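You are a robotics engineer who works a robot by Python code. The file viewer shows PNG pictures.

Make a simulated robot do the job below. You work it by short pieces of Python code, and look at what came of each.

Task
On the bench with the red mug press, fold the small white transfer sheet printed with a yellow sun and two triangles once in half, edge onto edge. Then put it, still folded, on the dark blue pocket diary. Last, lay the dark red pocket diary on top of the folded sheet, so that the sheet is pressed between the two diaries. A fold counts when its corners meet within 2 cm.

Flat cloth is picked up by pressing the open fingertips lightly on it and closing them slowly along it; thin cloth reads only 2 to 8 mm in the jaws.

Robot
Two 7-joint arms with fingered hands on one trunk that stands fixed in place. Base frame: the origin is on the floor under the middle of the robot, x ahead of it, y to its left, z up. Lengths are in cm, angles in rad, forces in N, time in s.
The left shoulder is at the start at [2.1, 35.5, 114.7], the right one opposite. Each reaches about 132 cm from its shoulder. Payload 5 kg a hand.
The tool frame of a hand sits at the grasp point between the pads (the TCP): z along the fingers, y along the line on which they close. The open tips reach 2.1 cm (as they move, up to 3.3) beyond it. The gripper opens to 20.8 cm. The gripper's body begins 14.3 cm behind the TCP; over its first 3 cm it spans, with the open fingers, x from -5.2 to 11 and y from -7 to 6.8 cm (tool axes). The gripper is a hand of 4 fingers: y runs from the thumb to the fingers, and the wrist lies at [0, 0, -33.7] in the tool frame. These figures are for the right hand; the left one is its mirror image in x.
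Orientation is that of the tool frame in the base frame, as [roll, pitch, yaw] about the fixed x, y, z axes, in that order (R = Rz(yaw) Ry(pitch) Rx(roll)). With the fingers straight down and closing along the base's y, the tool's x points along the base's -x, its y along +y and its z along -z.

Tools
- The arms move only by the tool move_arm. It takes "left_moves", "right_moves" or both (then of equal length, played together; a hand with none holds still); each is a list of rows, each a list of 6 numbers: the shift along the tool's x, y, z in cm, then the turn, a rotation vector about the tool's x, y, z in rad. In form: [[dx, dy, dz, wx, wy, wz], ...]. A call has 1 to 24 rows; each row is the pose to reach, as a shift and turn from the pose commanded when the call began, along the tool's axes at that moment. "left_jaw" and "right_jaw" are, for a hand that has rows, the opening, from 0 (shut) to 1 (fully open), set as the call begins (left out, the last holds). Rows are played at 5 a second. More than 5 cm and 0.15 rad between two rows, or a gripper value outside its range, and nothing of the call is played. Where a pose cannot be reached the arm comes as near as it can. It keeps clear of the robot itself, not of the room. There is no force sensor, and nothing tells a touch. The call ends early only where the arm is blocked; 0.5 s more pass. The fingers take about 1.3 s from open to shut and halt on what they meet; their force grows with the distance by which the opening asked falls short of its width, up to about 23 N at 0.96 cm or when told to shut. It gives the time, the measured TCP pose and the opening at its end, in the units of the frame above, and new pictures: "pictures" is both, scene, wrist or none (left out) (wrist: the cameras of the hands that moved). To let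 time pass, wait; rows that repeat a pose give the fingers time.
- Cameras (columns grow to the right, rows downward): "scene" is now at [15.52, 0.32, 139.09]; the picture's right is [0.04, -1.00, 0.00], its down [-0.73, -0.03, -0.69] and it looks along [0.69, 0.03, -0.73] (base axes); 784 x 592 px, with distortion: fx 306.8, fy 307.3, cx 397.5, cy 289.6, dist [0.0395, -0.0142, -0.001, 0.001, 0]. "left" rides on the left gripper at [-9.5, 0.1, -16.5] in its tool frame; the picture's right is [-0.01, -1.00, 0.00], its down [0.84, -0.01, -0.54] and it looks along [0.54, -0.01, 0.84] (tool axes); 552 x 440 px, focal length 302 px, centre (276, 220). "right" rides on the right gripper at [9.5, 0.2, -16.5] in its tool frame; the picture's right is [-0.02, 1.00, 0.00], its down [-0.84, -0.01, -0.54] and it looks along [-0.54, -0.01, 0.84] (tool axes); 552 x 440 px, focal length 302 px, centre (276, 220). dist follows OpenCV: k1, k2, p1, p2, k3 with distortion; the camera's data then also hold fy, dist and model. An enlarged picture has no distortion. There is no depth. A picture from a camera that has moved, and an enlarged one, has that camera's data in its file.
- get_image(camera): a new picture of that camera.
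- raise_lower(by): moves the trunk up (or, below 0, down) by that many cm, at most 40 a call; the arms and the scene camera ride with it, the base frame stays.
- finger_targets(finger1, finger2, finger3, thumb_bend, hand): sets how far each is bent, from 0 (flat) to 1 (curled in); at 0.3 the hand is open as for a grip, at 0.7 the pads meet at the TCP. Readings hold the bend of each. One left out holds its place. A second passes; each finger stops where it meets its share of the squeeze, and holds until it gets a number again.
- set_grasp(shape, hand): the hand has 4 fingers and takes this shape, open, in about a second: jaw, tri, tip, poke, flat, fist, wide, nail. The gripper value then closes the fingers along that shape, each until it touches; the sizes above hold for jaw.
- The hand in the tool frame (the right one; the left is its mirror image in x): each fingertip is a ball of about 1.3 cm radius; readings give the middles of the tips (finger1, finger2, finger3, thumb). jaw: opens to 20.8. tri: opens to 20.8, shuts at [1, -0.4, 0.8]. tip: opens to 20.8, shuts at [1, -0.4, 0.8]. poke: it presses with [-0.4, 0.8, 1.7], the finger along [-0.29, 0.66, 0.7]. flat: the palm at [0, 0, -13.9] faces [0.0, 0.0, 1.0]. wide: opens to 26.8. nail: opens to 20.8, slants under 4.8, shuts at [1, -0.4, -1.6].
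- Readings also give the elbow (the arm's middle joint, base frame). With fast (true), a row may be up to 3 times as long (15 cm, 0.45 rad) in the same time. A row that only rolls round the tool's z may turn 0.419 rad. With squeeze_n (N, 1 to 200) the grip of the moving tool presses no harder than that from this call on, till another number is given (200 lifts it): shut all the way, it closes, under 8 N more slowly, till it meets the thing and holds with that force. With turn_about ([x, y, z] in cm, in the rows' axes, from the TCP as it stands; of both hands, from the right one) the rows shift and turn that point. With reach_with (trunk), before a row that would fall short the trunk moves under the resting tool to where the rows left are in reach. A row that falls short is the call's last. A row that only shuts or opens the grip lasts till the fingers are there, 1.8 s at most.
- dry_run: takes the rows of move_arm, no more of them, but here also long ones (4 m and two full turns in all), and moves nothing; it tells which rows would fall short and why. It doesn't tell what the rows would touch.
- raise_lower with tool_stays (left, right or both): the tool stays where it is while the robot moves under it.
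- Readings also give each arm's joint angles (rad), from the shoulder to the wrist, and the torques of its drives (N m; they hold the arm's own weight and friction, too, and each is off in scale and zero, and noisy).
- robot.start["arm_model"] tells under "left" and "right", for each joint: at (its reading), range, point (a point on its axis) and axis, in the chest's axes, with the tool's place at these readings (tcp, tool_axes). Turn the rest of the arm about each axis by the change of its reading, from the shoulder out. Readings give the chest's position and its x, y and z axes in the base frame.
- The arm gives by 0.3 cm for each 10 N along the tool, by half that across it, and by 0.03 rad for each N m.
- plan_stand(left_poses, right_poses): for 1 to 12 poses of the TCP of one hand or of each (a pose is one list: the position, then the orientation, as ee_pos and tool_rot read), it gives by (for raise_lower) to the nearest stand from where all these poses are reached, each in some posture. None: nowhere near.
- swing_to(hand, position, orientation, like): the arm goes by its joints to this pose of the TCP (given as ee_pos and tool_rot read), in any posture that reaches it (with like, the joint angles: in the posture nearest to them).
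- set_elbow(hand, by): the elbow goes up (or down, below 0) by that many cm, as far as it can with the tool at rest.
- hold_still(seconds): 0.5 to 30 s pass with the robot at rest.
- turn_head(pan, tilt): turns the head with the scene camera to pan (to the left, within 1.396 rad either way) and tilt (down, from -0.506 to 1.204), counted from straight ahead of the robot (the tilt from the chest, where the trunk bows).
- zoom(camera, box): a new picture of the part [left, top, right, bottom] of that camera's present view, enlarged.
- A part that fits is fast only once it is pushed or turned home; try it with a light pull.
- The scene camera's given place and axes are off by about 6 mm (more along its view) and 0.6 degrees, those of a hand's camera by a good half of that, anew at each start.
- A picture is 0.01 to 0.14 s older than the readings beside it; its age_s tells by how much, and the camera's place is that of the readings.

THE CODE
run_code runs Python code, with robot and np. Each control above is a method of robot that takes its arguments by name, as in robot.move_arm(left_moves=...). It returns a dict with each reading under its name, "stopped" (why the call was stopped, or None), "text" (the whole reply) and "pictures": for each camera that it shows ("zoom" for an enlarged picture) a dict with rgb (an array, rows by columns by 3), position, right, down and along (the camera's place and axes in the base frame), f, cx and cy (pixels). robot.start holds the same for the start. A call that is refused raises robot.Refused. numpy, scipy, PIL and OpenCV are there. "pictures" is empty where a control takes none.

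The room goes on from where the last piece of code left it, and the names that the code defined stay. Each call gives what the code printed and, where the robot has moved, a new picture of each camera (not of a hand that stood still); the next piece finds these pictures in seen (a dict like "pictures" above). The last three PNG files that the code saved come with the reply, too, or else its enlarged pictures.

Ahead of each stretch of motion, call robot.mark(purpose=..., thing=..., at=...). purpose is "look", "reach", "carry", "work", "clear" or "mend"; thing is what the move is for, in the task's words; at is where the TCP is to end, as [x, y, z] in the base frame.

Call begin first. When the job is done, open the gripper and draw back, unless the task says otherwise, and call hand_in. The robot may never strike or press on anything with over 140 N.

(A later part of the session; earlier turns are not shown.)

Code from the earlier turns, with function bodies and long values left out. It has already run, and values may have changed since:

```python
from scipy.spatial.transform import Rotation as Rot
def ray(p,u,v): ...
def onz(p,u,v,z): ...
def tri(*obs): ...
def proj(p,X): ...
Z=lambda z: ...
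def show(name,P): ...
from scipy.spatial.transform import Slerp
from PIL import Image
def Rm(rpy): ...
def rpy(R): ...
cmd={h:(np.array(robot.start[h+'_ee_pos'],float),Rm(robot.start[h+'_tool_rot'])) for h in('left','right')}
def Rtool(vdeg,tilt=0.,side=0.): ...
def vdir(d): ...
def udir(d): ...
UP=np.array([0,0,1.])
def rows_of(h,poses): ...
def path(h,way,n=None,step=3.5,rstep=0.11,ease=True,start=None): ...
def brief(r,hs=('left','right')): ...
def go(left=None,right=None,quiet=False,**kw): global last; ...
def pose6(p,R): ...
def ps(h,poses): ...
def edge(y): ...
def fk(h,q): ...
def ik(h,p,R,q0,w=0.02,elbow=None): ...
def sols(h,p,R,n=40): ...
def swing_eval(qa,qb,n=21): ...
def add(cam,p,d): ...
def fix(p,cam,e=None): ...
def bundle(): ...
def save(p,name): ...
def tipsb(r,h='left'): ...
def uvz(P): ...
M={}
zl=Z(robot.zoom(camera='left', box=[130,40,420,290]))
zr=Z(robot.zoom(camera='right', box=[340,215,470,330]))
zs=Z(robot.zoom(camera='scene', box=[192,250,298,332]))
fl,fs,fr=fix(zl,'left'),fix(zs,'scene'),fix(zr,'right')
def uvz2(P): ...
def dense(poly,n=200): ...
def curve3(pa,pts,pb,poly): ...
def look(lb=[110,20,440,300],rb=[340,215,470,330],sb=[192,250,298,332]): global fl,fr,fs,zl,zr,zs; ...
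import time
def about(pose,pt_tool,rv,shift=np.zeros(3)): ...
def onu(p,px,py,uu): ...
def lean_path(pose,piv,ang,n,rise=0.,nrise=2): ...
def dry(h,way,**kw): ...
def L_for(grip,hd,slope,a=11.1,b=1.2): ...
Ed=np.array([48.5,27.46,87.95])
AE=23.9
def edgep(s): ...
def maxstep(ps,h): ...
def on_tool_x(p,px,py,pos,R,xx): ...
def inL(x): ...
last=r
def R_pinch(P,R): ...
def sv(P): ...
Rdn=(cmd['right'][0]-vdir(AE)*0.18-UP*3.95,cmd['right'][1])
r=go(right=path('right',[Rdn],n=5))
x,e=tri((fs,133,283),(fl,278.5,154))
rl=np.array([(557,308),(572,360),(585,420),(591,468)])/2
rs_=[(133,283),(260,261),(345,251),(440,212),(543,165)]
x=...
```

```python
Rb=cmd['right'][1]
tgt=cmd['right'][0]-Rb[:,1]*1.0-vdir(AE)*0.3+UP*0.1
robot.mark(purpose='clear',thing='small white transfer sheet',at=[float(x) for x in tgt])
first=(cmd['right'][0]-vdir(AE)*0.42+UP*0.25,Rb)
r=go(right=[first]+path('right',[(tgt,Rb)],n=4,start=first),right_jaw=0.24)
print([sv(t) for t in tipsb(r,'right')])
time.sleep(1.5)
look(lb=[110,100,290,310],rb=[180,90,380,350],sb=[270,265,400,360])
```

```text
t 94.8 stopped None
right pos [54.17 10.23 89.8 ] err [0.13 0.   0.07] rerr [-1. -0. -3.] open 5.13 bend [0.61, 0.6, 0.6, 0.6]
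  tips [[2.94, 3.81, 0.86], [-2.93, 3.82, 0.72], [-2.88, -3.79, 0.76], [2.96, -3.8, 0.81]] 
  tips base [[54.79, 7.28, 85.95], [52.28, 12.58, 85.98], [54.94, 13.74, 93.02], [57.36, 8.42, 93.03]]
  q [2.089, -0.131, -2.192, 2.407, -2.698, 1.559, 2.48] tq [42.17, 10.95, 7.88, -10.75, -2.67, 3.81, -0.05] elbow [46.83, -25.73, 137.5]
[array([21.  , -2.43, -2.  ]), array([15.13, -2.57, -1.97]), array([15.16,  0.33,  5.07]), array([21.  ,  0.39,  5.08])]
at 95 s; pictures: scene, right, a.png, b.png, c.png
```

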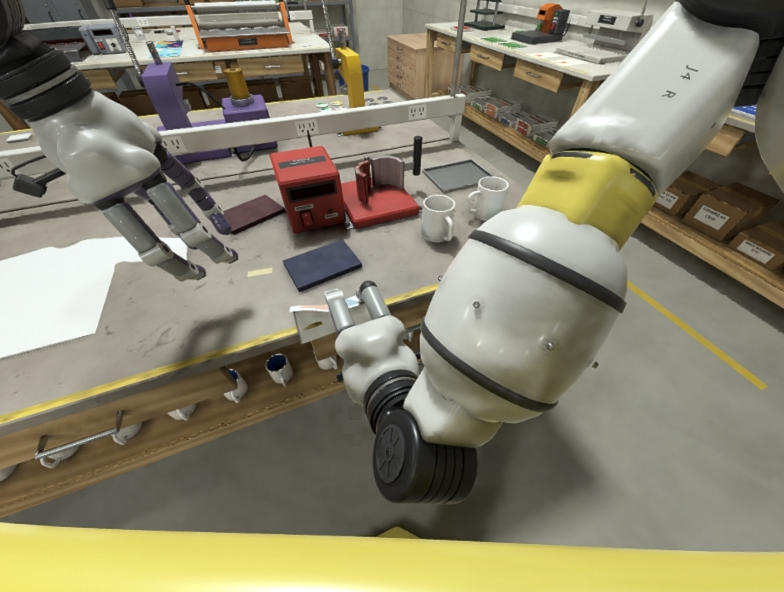

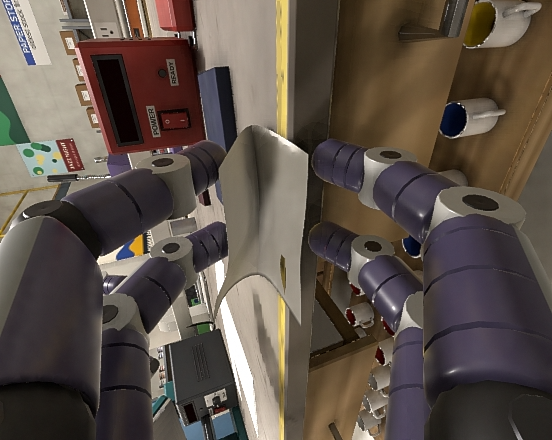

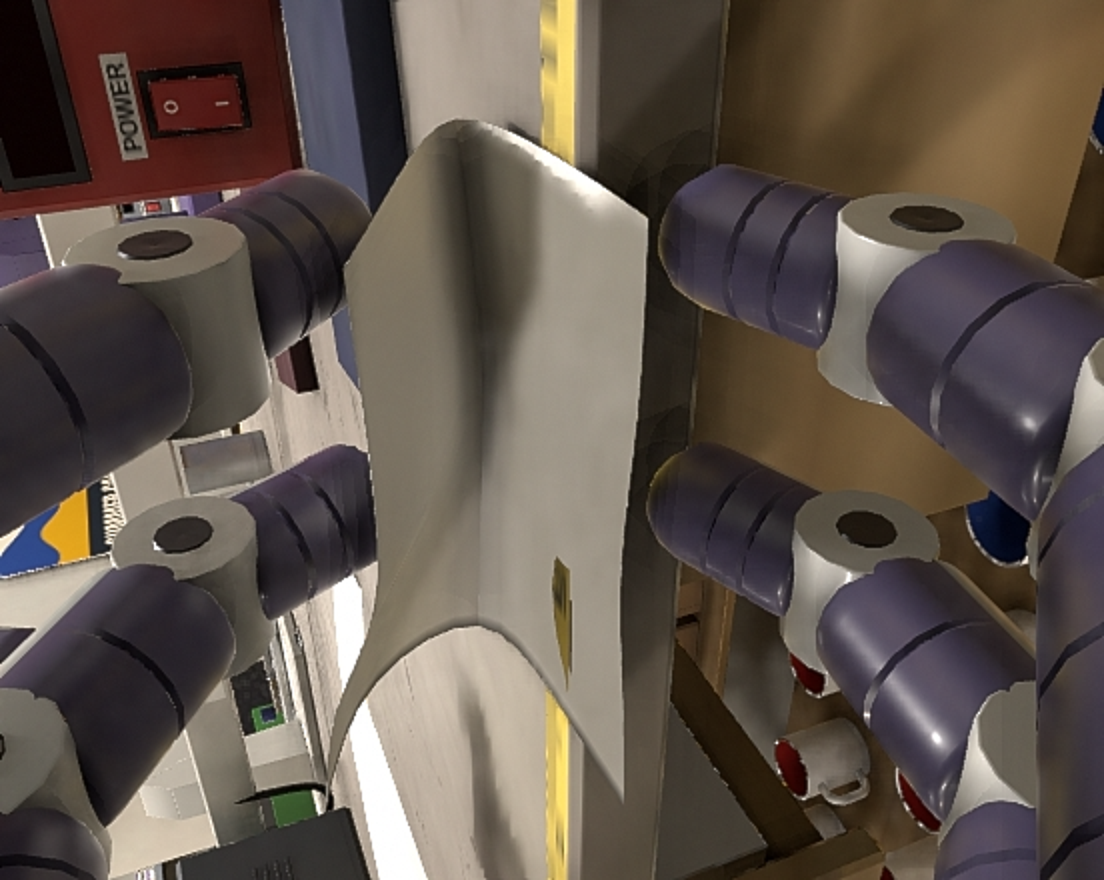

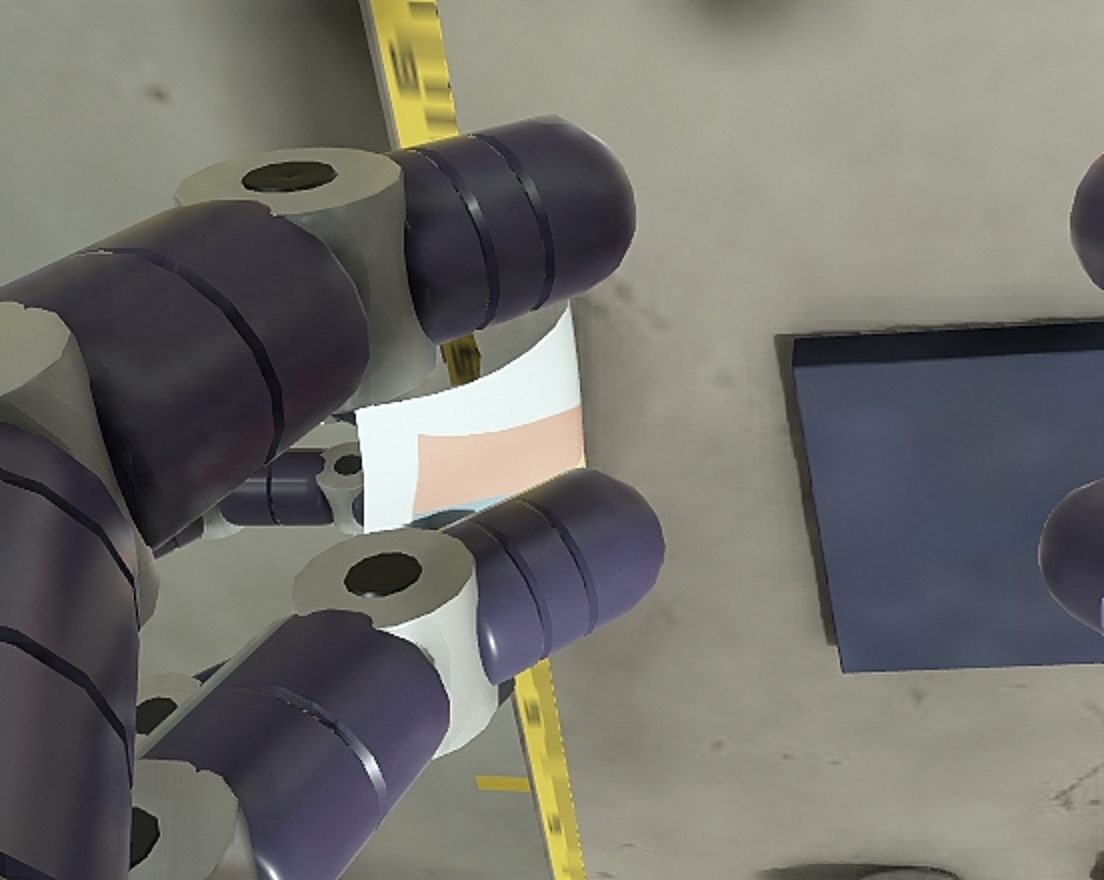

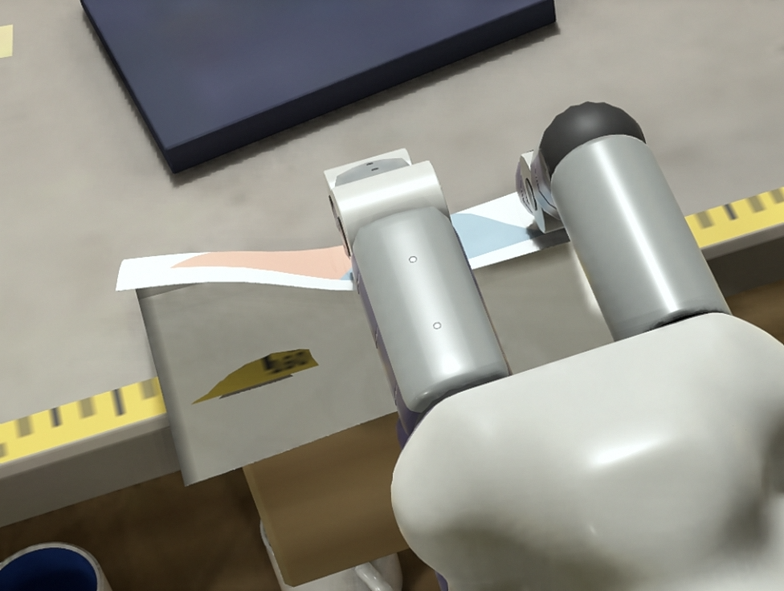

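```python
def SV(s,v,h): return Ed+udir(AE)*s+vdir(AE)*v+UP*h
Rb=Rtool(AE,70)
Rcl=(SV(18.05,-1.72,0.5)-Rb[:,2]*0.95,Rb)
RLi=Rtool(AE-90,0,-8)
def L_row(P,R): return (P-R@np.array([2.9,0,0.85]),R)
Lhov=L_row(SV(14.4,3.9,5.5),RLi)
midL=(SV(4,6,13),Slerp([0,1],Rot.from_matrix([cmd['left'][1],RLi]))(0.6).as_matrix())
pl_=path('left',[midL,Lhov],n=17)
pr_=path('right',[Rcl],n=6)+[Rcl]*11
print(maxstep(pl_,'left'))
Lprs=L_row(SV(14.4,3.8,1.3),RLi)
d=robot.dry_run(left_moves=rows_of('left',pl_+[Lprs]),right_moves=rows_of('right',pr_+[Rcl]))['text']; print(d)
```

```text
(np.float64(2.4393635007758743), 0.12665255936590322)
every row is in reach
left fingertips at the last pose, as now bent (base frame): [[61.3, 22.2, 90.0], [56.0, 19.9, 89.2], [59.6, 11.7, 89.2], [64.8, 14.1, 90.1]]
right fingertips at the last pose, as now bent (base frame): [[54.1, 6.9, 85.0], [51.7, 12.3, 85.0], [54.1, 13.3, 92.1], [56.5, 7.9, 92.1]]
at 95 s; pictures: scene
```

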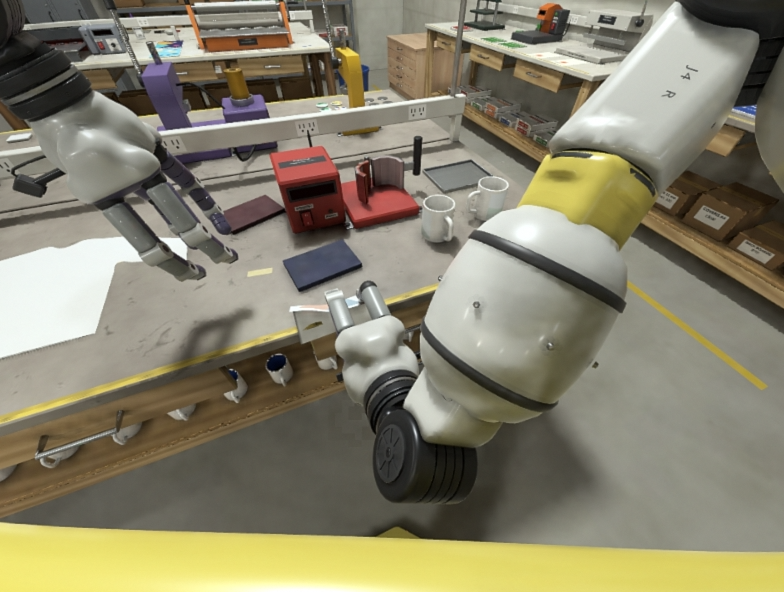

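```python
robot.mark(purpose='work',thing='small white transfer sheet',at=[float(x) for x in Lhov[0]])
r=go(left=pl_,right=pr_,left_jaw=0.02,right_jaw=0.0,squeeze_n=15)
print([sv(t) for t in tipsb(r,'right')]);print([sv(t) for t in tipsb(r,'left')])
time.sleep(1.0)
look(lb=[100,100,450,380],rb=[180,90,380,350],sb=[270,255,400,350])
```

```text
t 98.5 stopped None
left pos [60.29 16.94 94.78] err [-0.13 -0.05  0.08] rerr [-4. -1.  2.] open 0.33 bend [0.69, 0.69, 0.69, 0.7]
  tips [[-2.86, 1.41, 0.74], [2.97, 1.56, 0.77], [2.88, -1.51, 0.85], [-2.91, -1.5, 0.91]] 
  tips base [[62.4, 19.42, 94.46], [57.07, 17.23, 93.61], [58.4, 14.46, 93.53], [63.65, 16.79, 94.28]]
  q [1.733, 0.583, -1.468, 1.995, -1.504, 1.731, 0.258] tq [60.36, -2.39, 30.6, -1.17, -1.0, 0.48, 0.05] elbow [46.11, 60.39, 121.97]
right pos [53.44  9.7  88.97] err [ 0.02 -0.2   0.2 ] rerr [ 5.  1. -2.] open 0.0 bend [0.7, 0.7, 0.69, 0.7]
  tips [[2.86, 0.97, 0.93], [-2.92, 1.08, 0.94], [-2.88, -1.27, 0.96], [3.01, -1.33, 0.94]] 
  tips base [[55.1, 7.3, 87.75], [52.73, 12.58, 87.63], [53.49, 12.87, 89.84], [55.88, 7.49, 89.91]]
  q [2.068, -0.166, -2.224, 2.417, -2.735, 1.628, 2.52] tq [40.33, 9.83, 7.0, -8.84, -2.04, 2.98, 0.0] elbow [47.14, -24.2, 136.04]
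[array([21.1 , -2.13, -0.2 ]), array([15.32, -2.16, -0.32]), array([15.36, -1.35,  1.89]), array([21.25, -1.35,  1.96])]
[array([12.99,  9.45,  6.51]), array([12.83,  3.69,  5.66]), array([15.9 ,  3.78,  5.58]), array([15.9 ,  9.52,  6.33])]
at 99 s; pictures: scene, right, left, a.png, b.png, c.png
```

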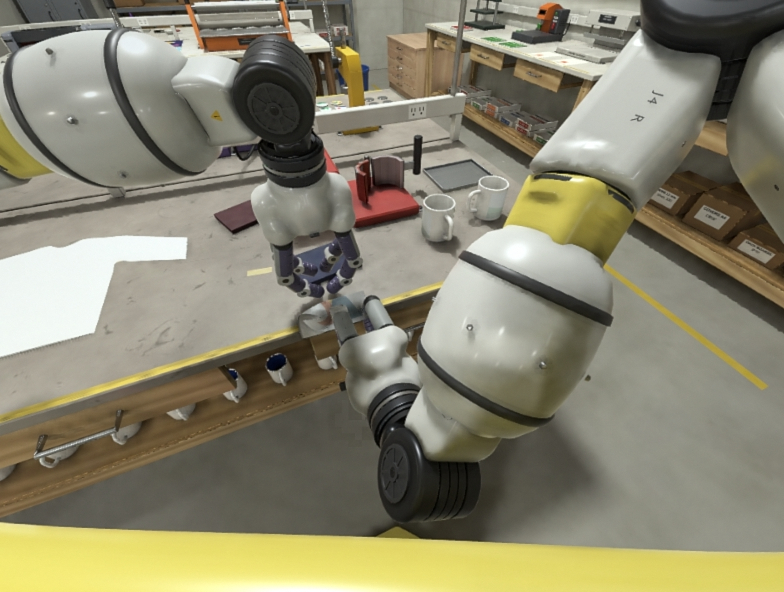

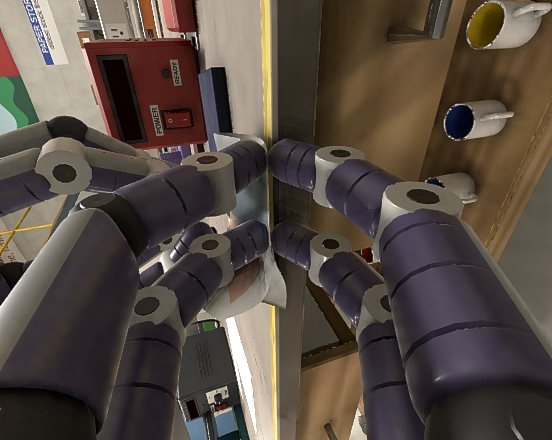

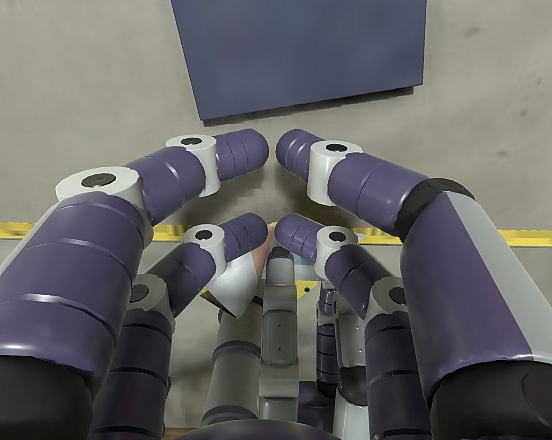

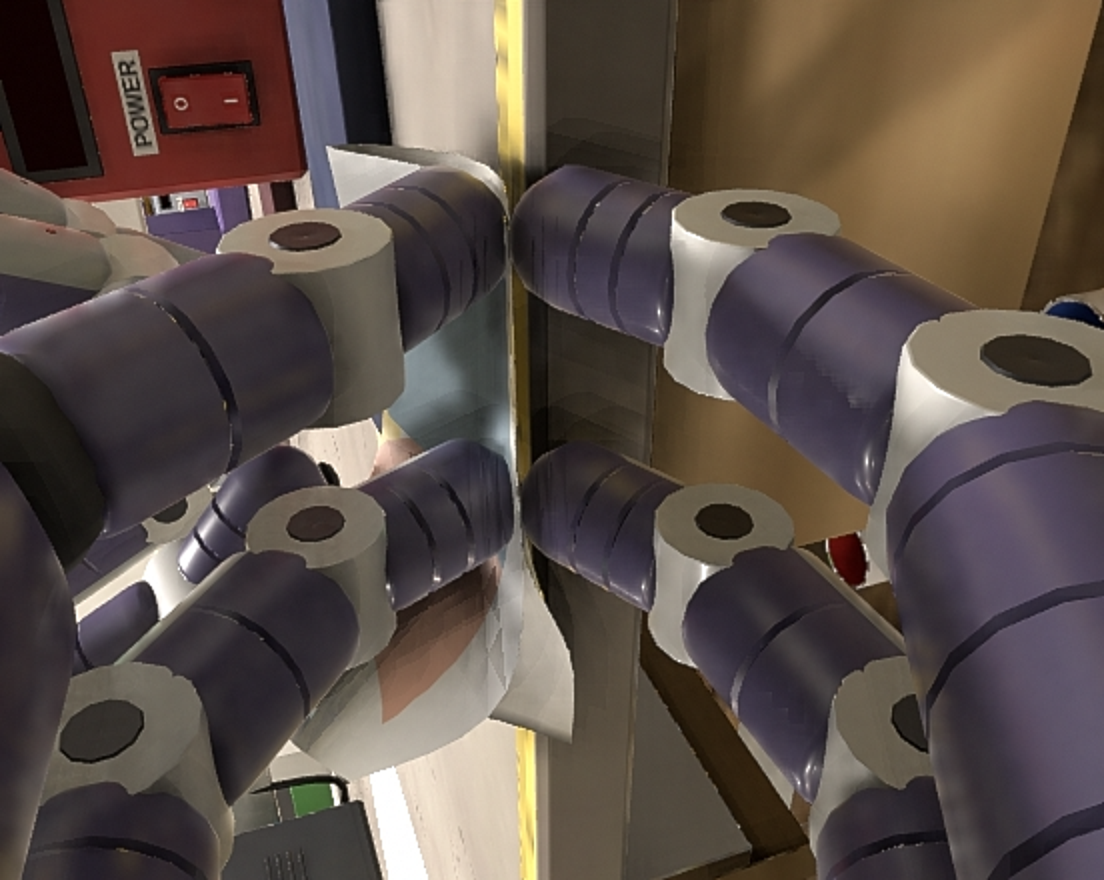

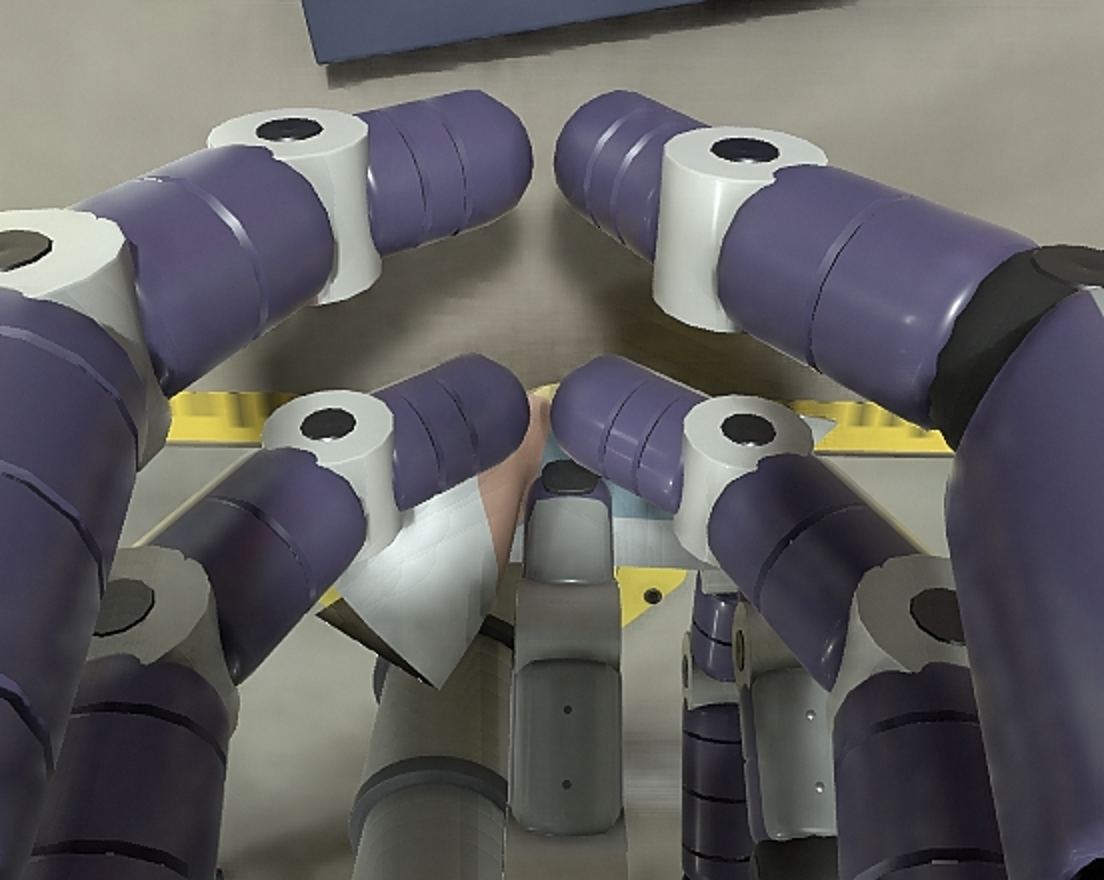

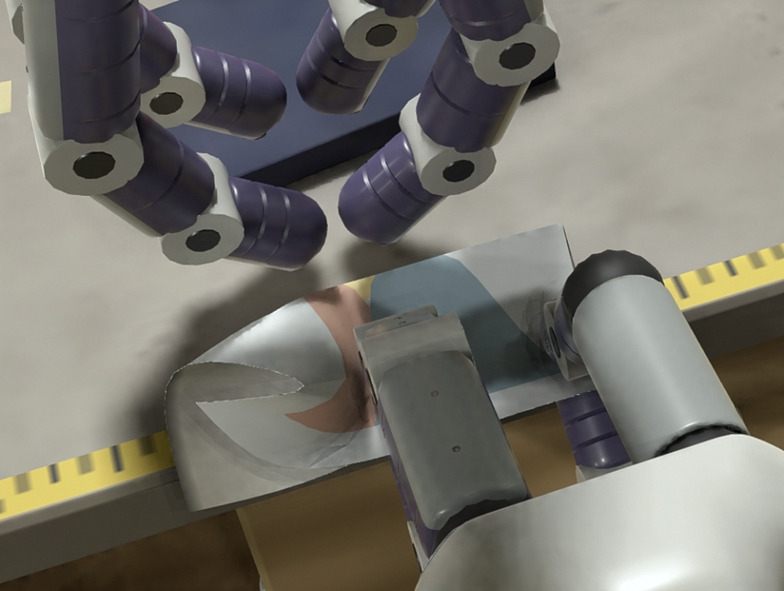

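```python
for n,o in dict(NL=[(fs,196,402),(fr,147.5,372.5)],NL2=[(fs,196,402),(fl,220,344)],FL=[(fs,192,512),(fr,286,370.5)],FL2=[(fs,192,512),(fl,159,306)],ridgeR=[(fs,563,225),(fr,164,73)],ridgeR2=[(fs,563,225),(fl,418,210)]).items():
    x,e=tri(*o); M[n]=x; print(n,sv(x),e)
a=Z(robot.zoom(camera='scene', box=[292,290,362,345]))
b=Z(robot.zoom(camera='right', box=[190,220,300,330]))
c=Z(robot.zoom(camera='left', box=[190,210,330,330]))
save(a,'a.png');Image.fromarray(b['rgb']).resize((1104,880)).save('b.png');Image.fromarray(c['rgb']).resize((1104,880)).save('c.png')
```

```text
NL [ 9.26 -2.03  6.06] [0.65, 0.65]
NL2 [10.49 -3.33  6.52] [1.56, 1.56]
FL [ 7.53 -1.91 -0.19] [0.07, 0.07]
FL2 [ 7.94 -4.07  2.66] [0.15, 0.15]
ridgeR [21.85  2.38  3.51] [0.06, 0.06]
ridgeR2 [21.93  2.65  3.26] [0.03, 0.03]
at 99 s; pictures: a.png, b.png, c.png
```

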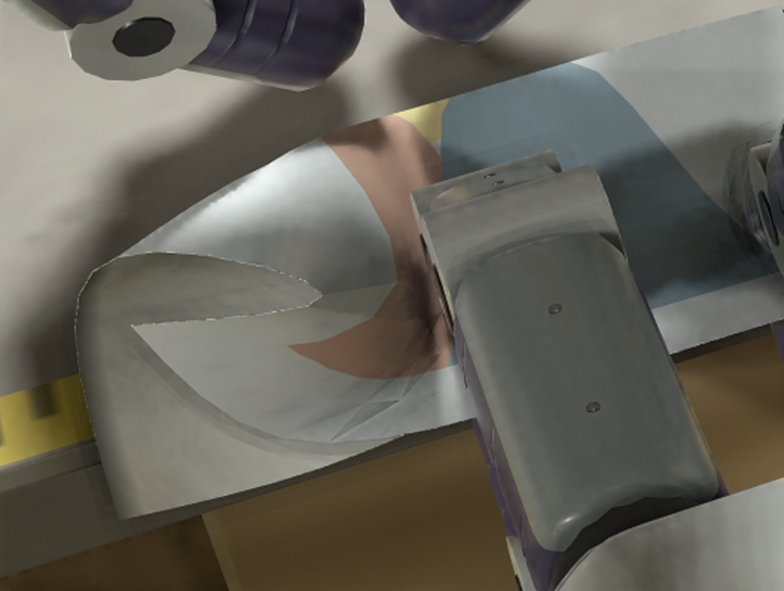

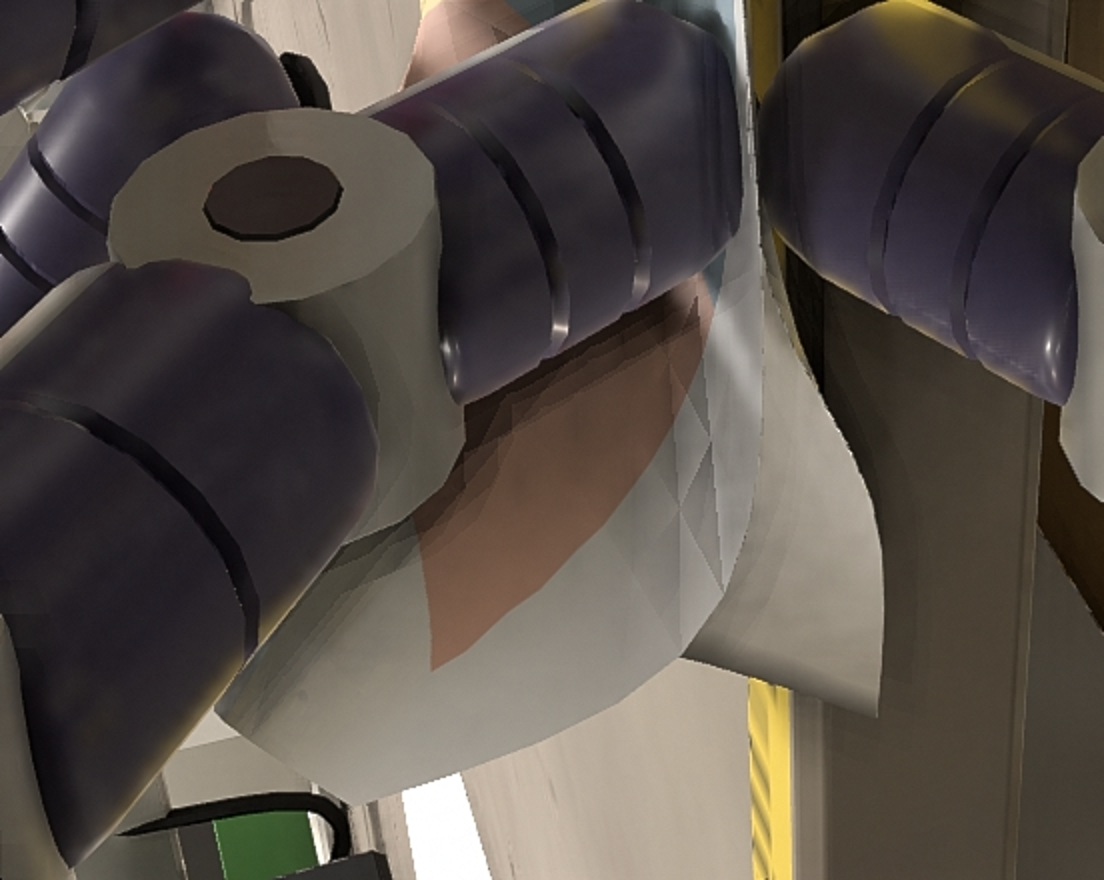

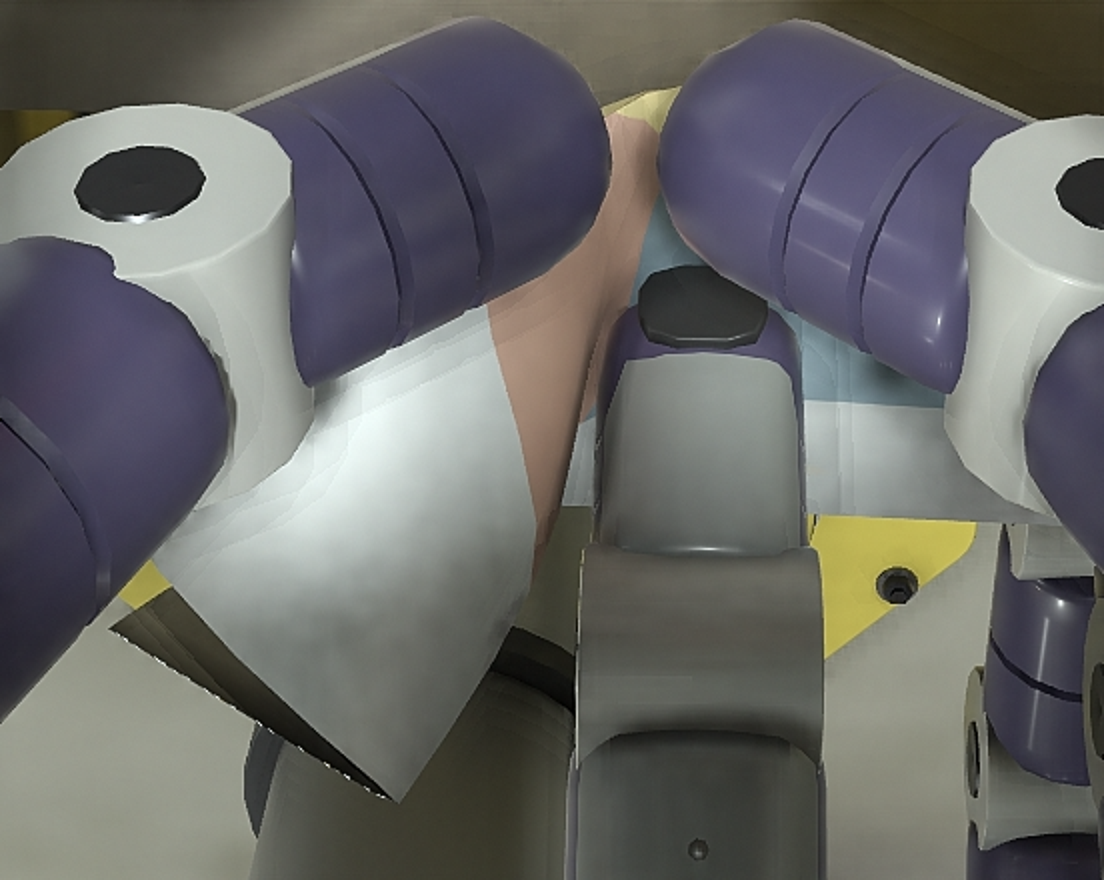

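```python
def R_lower(s,v,h,tilt,gap):
    R=Rtool(AE,tilt); return (SV(s,v,h)-R@np.array([0,gap/2+1.3,0.82]),R)
gap=4.6
w=R_lower(18.1,-2.6,-1.7,61,gap)
print(sv(w[0]),'upper',sv(w[0]+w[1]@np.array([0,-gap/2-1.3,0.82])))
pr_=[cmd['right']]*3+path('right',[w],n=6)
pl_=path('left',[L_row(SV(14.4,6.0,8.5),RLi)],n=5); pl_+= [pl_[-1]]*4
d=robot.dry_run(left_moves=rows_of('left',pl_),right_moves=rows_of('right',pr_))['text']; print(d[:100])
if d.startswith('every'):
    robot.mark(purpose='mend',thing='small white transfer sheet',at=[float(x) for x in w[0]])
    r=go(left=pl_,right=pr_,right_jaw=gap/20.8)
    print([sv(t) for t in tipsb(r,'right')]);print([sv(t) for t in tipsb(r,'left')])
    time.sleep(1.0)
    look(lb=[130,130,420,360],rb=[160,90,380,350],sb=[275,260,395,350])
```

```text
[18.1  -1.57  1.85] upper [18.1   0.89  4.6 ]
every row is in reach
left fingertips at the last pose, as now bent (base frame): [[64.5, 20.3, 97.3
t 100.7 stopped None
left pos [62.42 17.83 97.79] err [ 0.08 -0.01  0.09] rerr [-3.  2. -1.] open 0.33 bend [0.69, 0.69, 0.69, 0.7]
  tips [[-2.86, 1.41, 0.74], [2.97, 1.56, 0.77], [2.88, -1.51, 0.85], [-2.91, -1.5, 0.91]] 
  tips base [[64.53, 20.31, 97.45], [59.19, 18.1, 96.62], [60.53, 15.34, 96.55], [65.78, 17.68, 97.29]]
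  q [1.765, 0.588, -1.456, 1.941, -1.478, 1.749, 0.202] tq [60.83, -4.06, 29.85, -2.91, -0.81, 0.48, -0.05] elbow [45.52, 60.65, 123.31]
right pos [54.39 10.24 89.94] err [-0.01 -0.04  0.14] rerr [ 1. -0. -5.] open 4.58 bend [0.61, 0.61, 0.61, 0.61]
  tips [[2.9, 3.59, 0.97], [-2.82, 3.56, 0.89], [-2.89, -3.61, 0.94], [3.05, -3.57, 0.84]] 
  tips base [[54.77, 7.22, 86.34], [52.38, 12.42, 86.38], [55.55, 13.94, 92.63], [57.88, 8.47, 92.67]]
  q [2.135, -0.065, -2.133, 2.388, -2.569, 1.398, 2.391] tq [42.72, 10.68, 8.92, -12.39, -2.62, 3.06, -0.09] elbow [46.15, -28.9, 140.19]
[array([21.05, -2.47, -1.61]), array([15.33, -2.54, -1.57]), array([15.22,  0.97,  4.68]), array([21.16,  0.88,  4.72])]
[array([13.03, 11.76,  9.5 ]), array([12.89,  5.99,  8.67]), array([15.96,  6.09,  8.6 ]), array([15.94, 11.84,  9.34])]
at 101 s; pictures: scene, right, left, a.png, b.png, c.png
```

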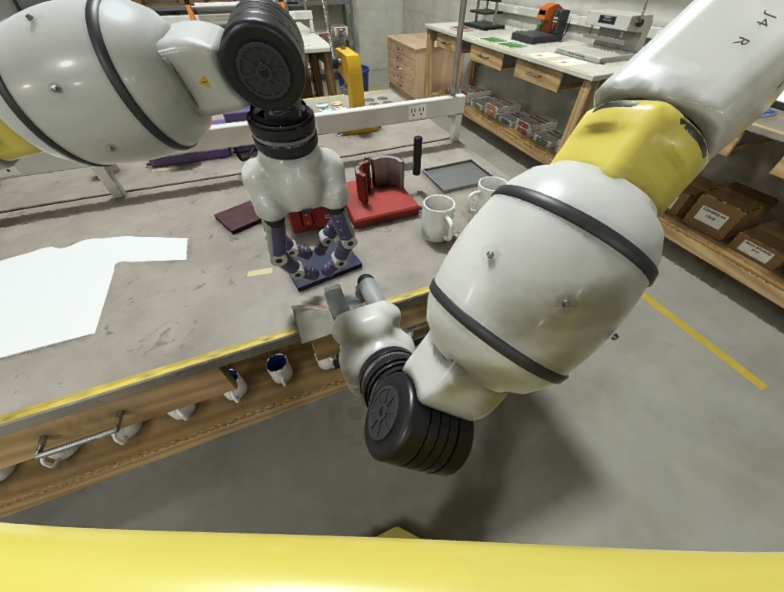

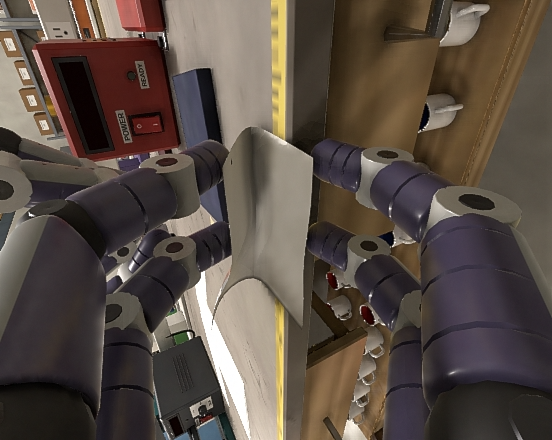

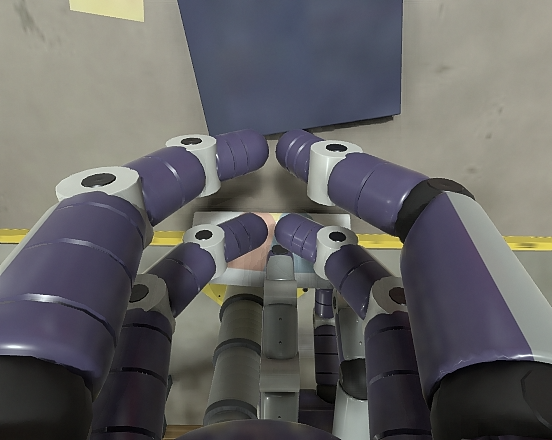

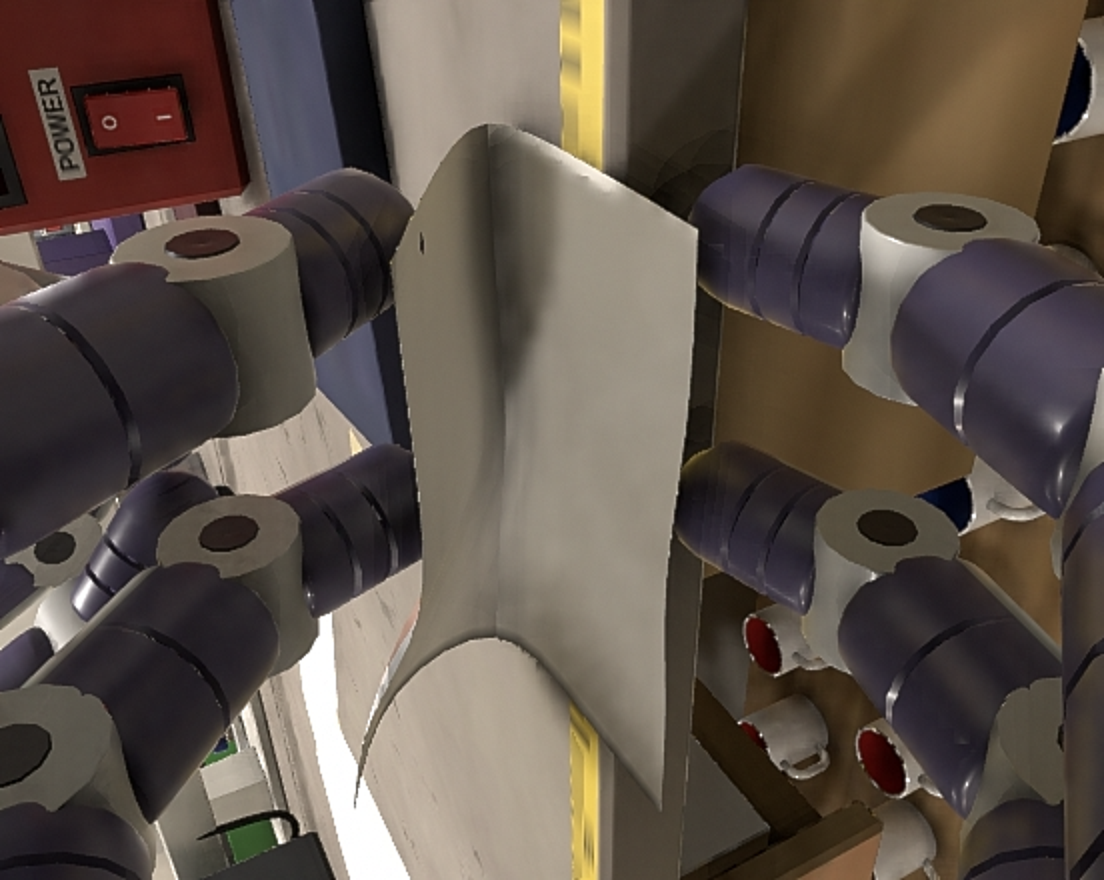

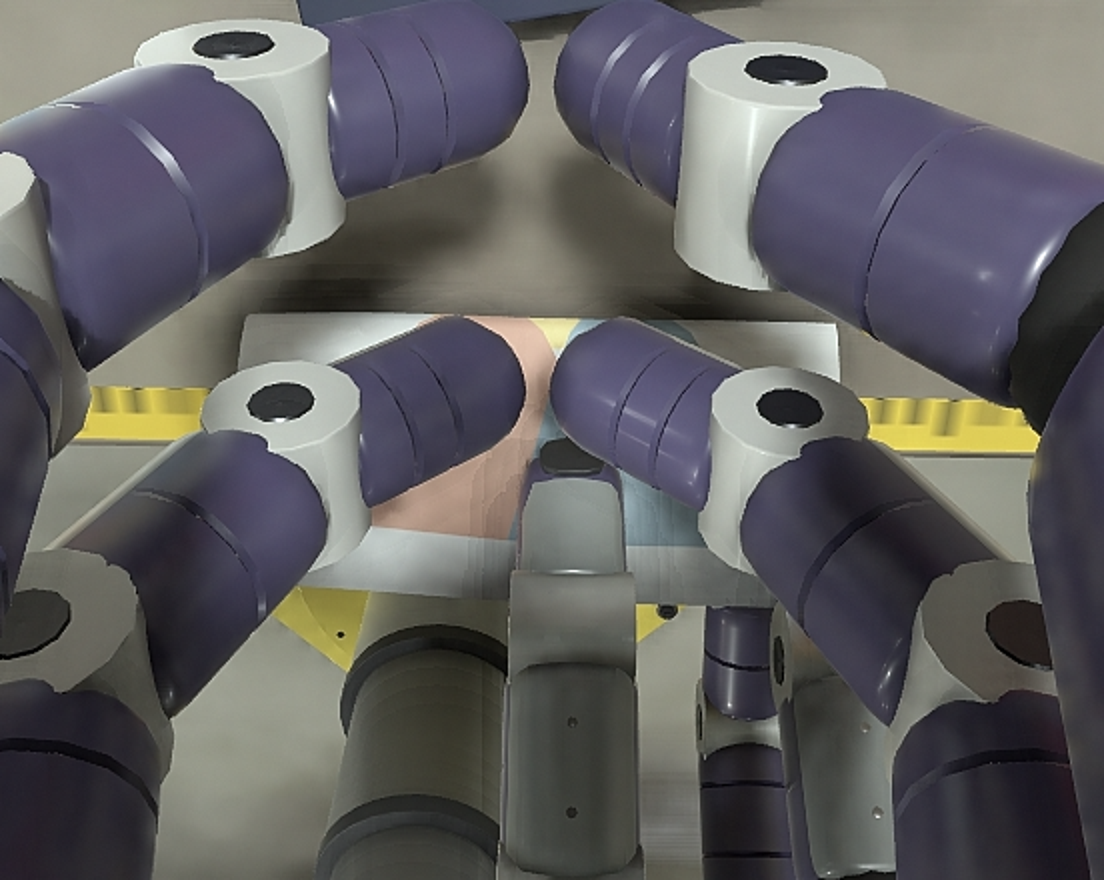

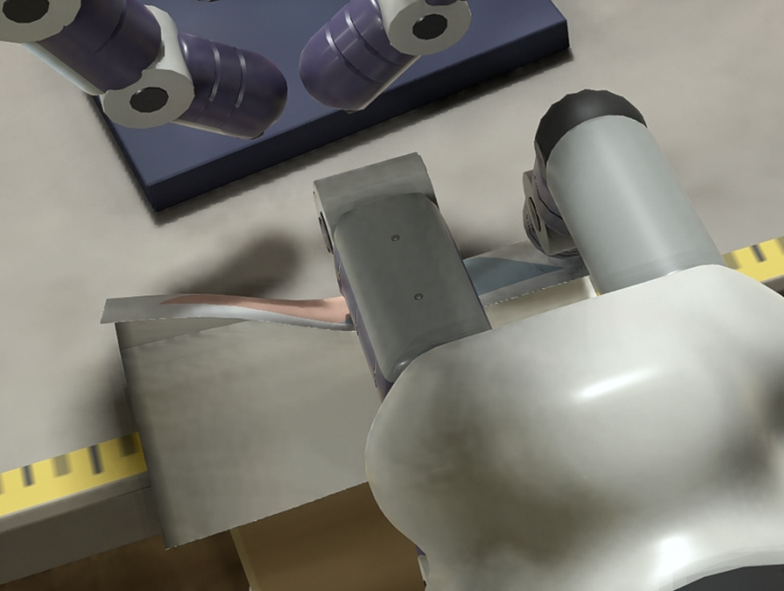

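```python
print(cmd)
print(last['text'])
r=robot.get_image(camera='scene'); Image.fromarray(r['pictures']['scene']['rgb']).save('c.png')
r=robot.get_image(camera='left'); Image.fromarray(r['pictures']['left']['rgb']).resize((1104,880),Image.LANCZOS).save('b.png')
r=robot.get_image(camera='right'); Image.fromarray(r['pictures']['right']['rgb']).resize((1104,880),Image.LANCZOS).save('a.png')
```

```text
{'left': (array([62.34, 17.84, 97.7 ]), array([[-0.91, -0.41,  0.13],
       [-0.4 ,  0.91,  0.06],
       [-0.14,  0.  , -0.99]])), 'right': (array([54.4 , 10.28, 89.8 ]), array([[ 0.41, -0.44,  0.8 ],
       [-0.91, -0.2 ,  0.35],
       [-0.  , -0.87, -0.48]]))}
clock: 100.7
left_ee_pos: [62.42, 17.83, 97.79]
left_tool_rot: [3.139, 0.138, -2.723]
left_opening: 0.33
left_shape: jaw
left_bend: [0.69, 0.69, 0.69, 0.7]
left_fingertips: [[-2.86, 1.41, 0.74], [2.97, 1.56, 0.77], [2.88, -1.51, 0.85], [-2.91, -1.5, 0.91]]
left_joint angles: [1.765, 0.588, -1.456, 1.941, -1.478, 1.749, 0.202]
left_joint torques: [60.83, -4.06, 29.85, -2.91, -0.81, 0.48, -0.05]
left_elbow: [45.52, 60.65, 123.31]
right_ee_pos: [54.39, 10.24, 89.94]
right_tool_rot: [-2.076, -0.004, -1.151]
right_opening: 4.58
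right_shape: jaw
right_bend: [0.61, 0.61, 0.61, 0.61]
right_fingertips: [[2.9, 3.59, 0.97], [-2.82, 3.56, 0.89], [-2.89, -3.61, 0.94], [3.05, -3.57, 0.84]]
right_joint angles: [2.135, -0.065, -2.133, 2.388, -2.569, 1.398, 2.391]
right_joint torques: [42.72, 10.68, 8.92, -12.39, -2.62, 3.06, -0.09]
right_elbow: [46.15, -28.9, 140.19]
left joints allow a turn about the tool's z of: [3.142, -2.793]
right joints allow a turn about the tool's z of: [1.396, -0.524]
trunk travel left (down, up): [-52.5, 9.6]
chest position: [-0.01, 0.12, 114.48]
chest axes: [[1.0, 0.0, -0.0029], [0.0, 1.0, 0.0001], [0.0029, -0.0001, 1.0]]
head pan, tilt: [0.038, 0.813]
at 101 s; pictures: c.png, b.png, a.png
```

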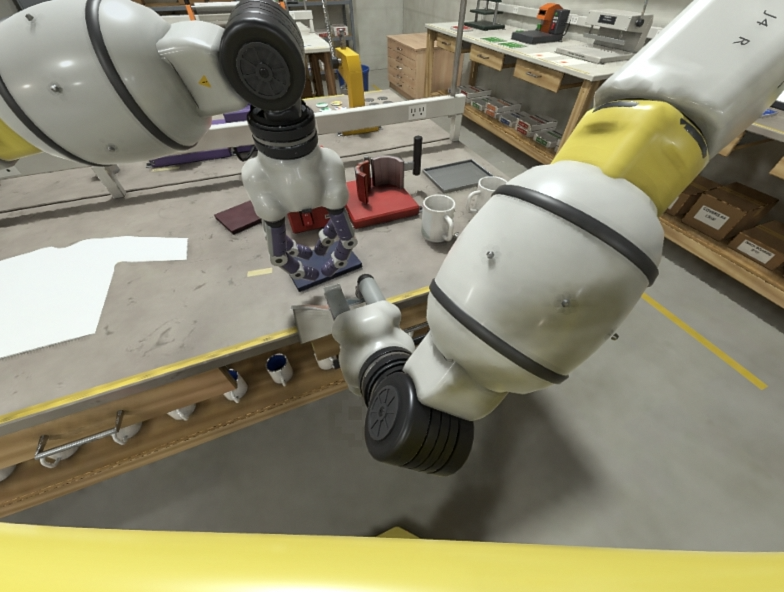

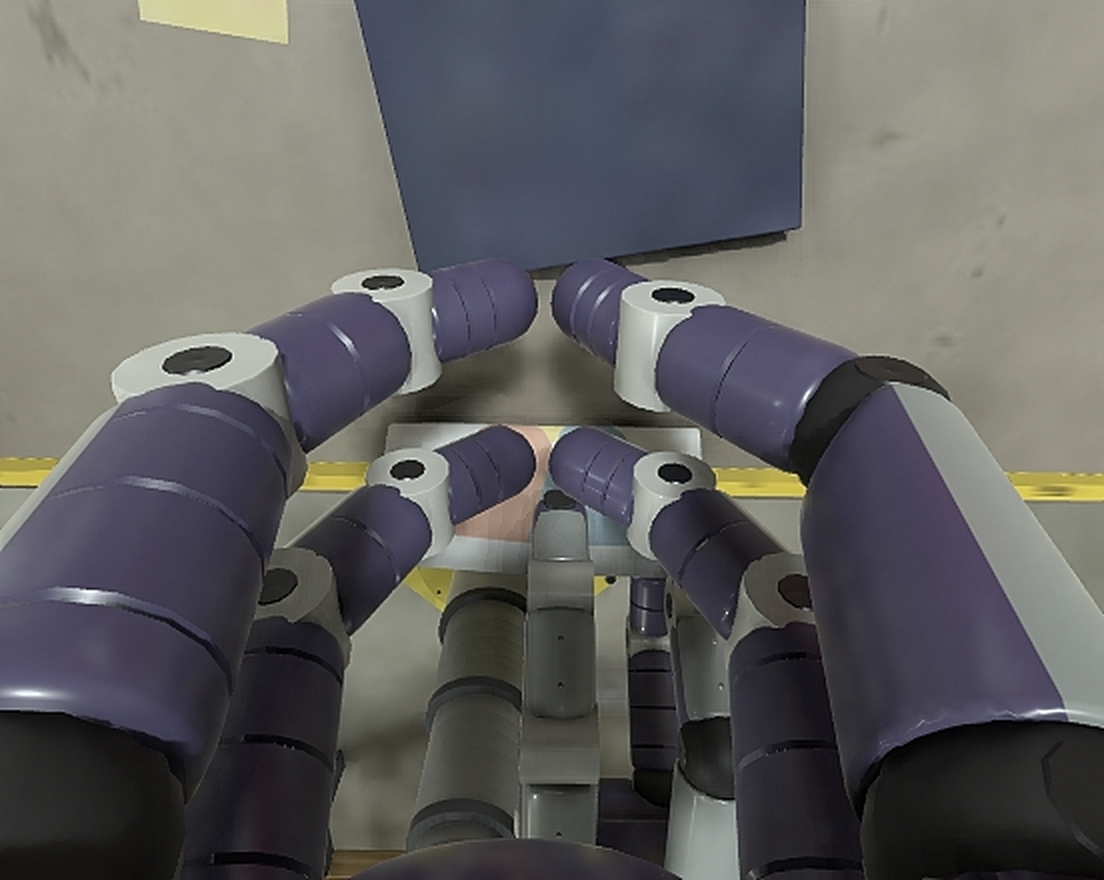

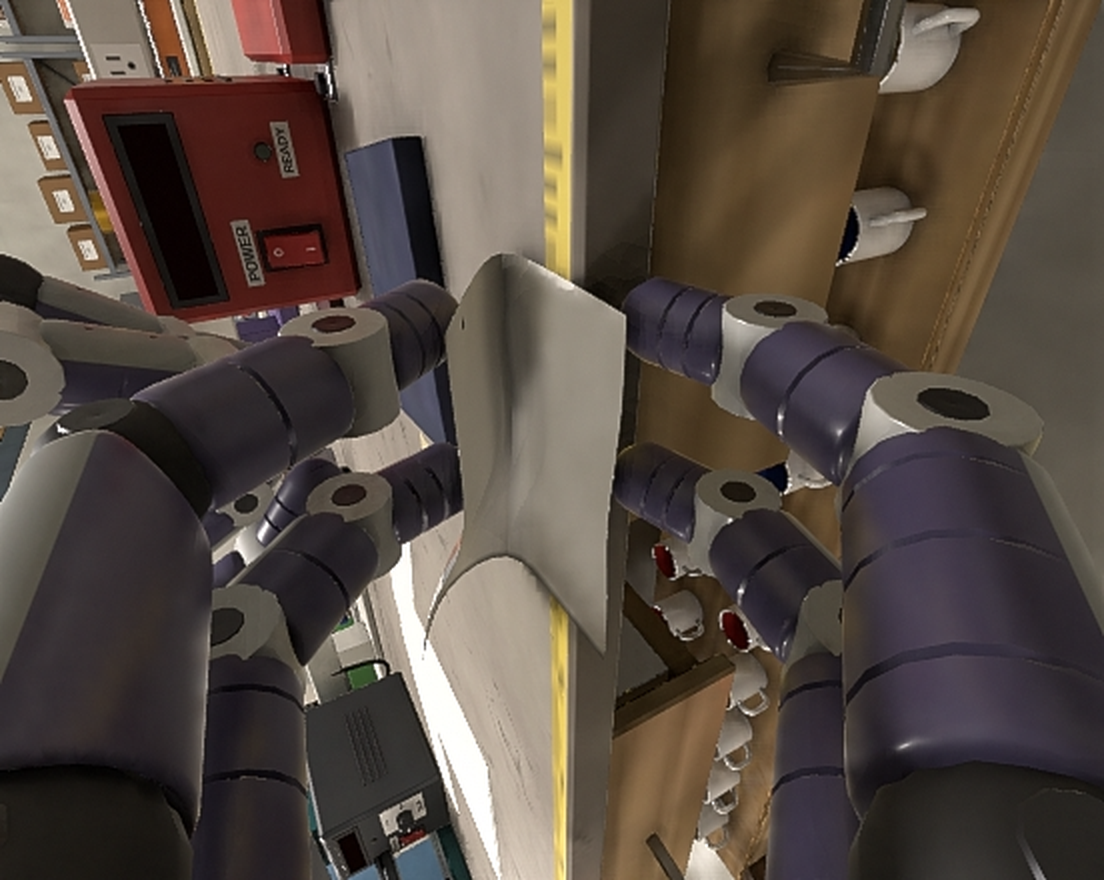

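```python
look(lb=[170,170,380,337],rb=[170,110,370,340],sb=[275,275,385,358])
print(zl['rgb'].shape,zr['rgb'].shape,zs['rgb'].shape)
print(sv(fl['position']),sv(fr['position']),sv(fs['position']))
```

```text
(440, 552, 3) (440, 552, 3) (591, 784, 3)
[14.52 15.51 27.65] [ 27.89 -16.19   9.87] [ 11.74 -41.    50.73]
at 101 s; pictures: a.png, b.png, c.png
```

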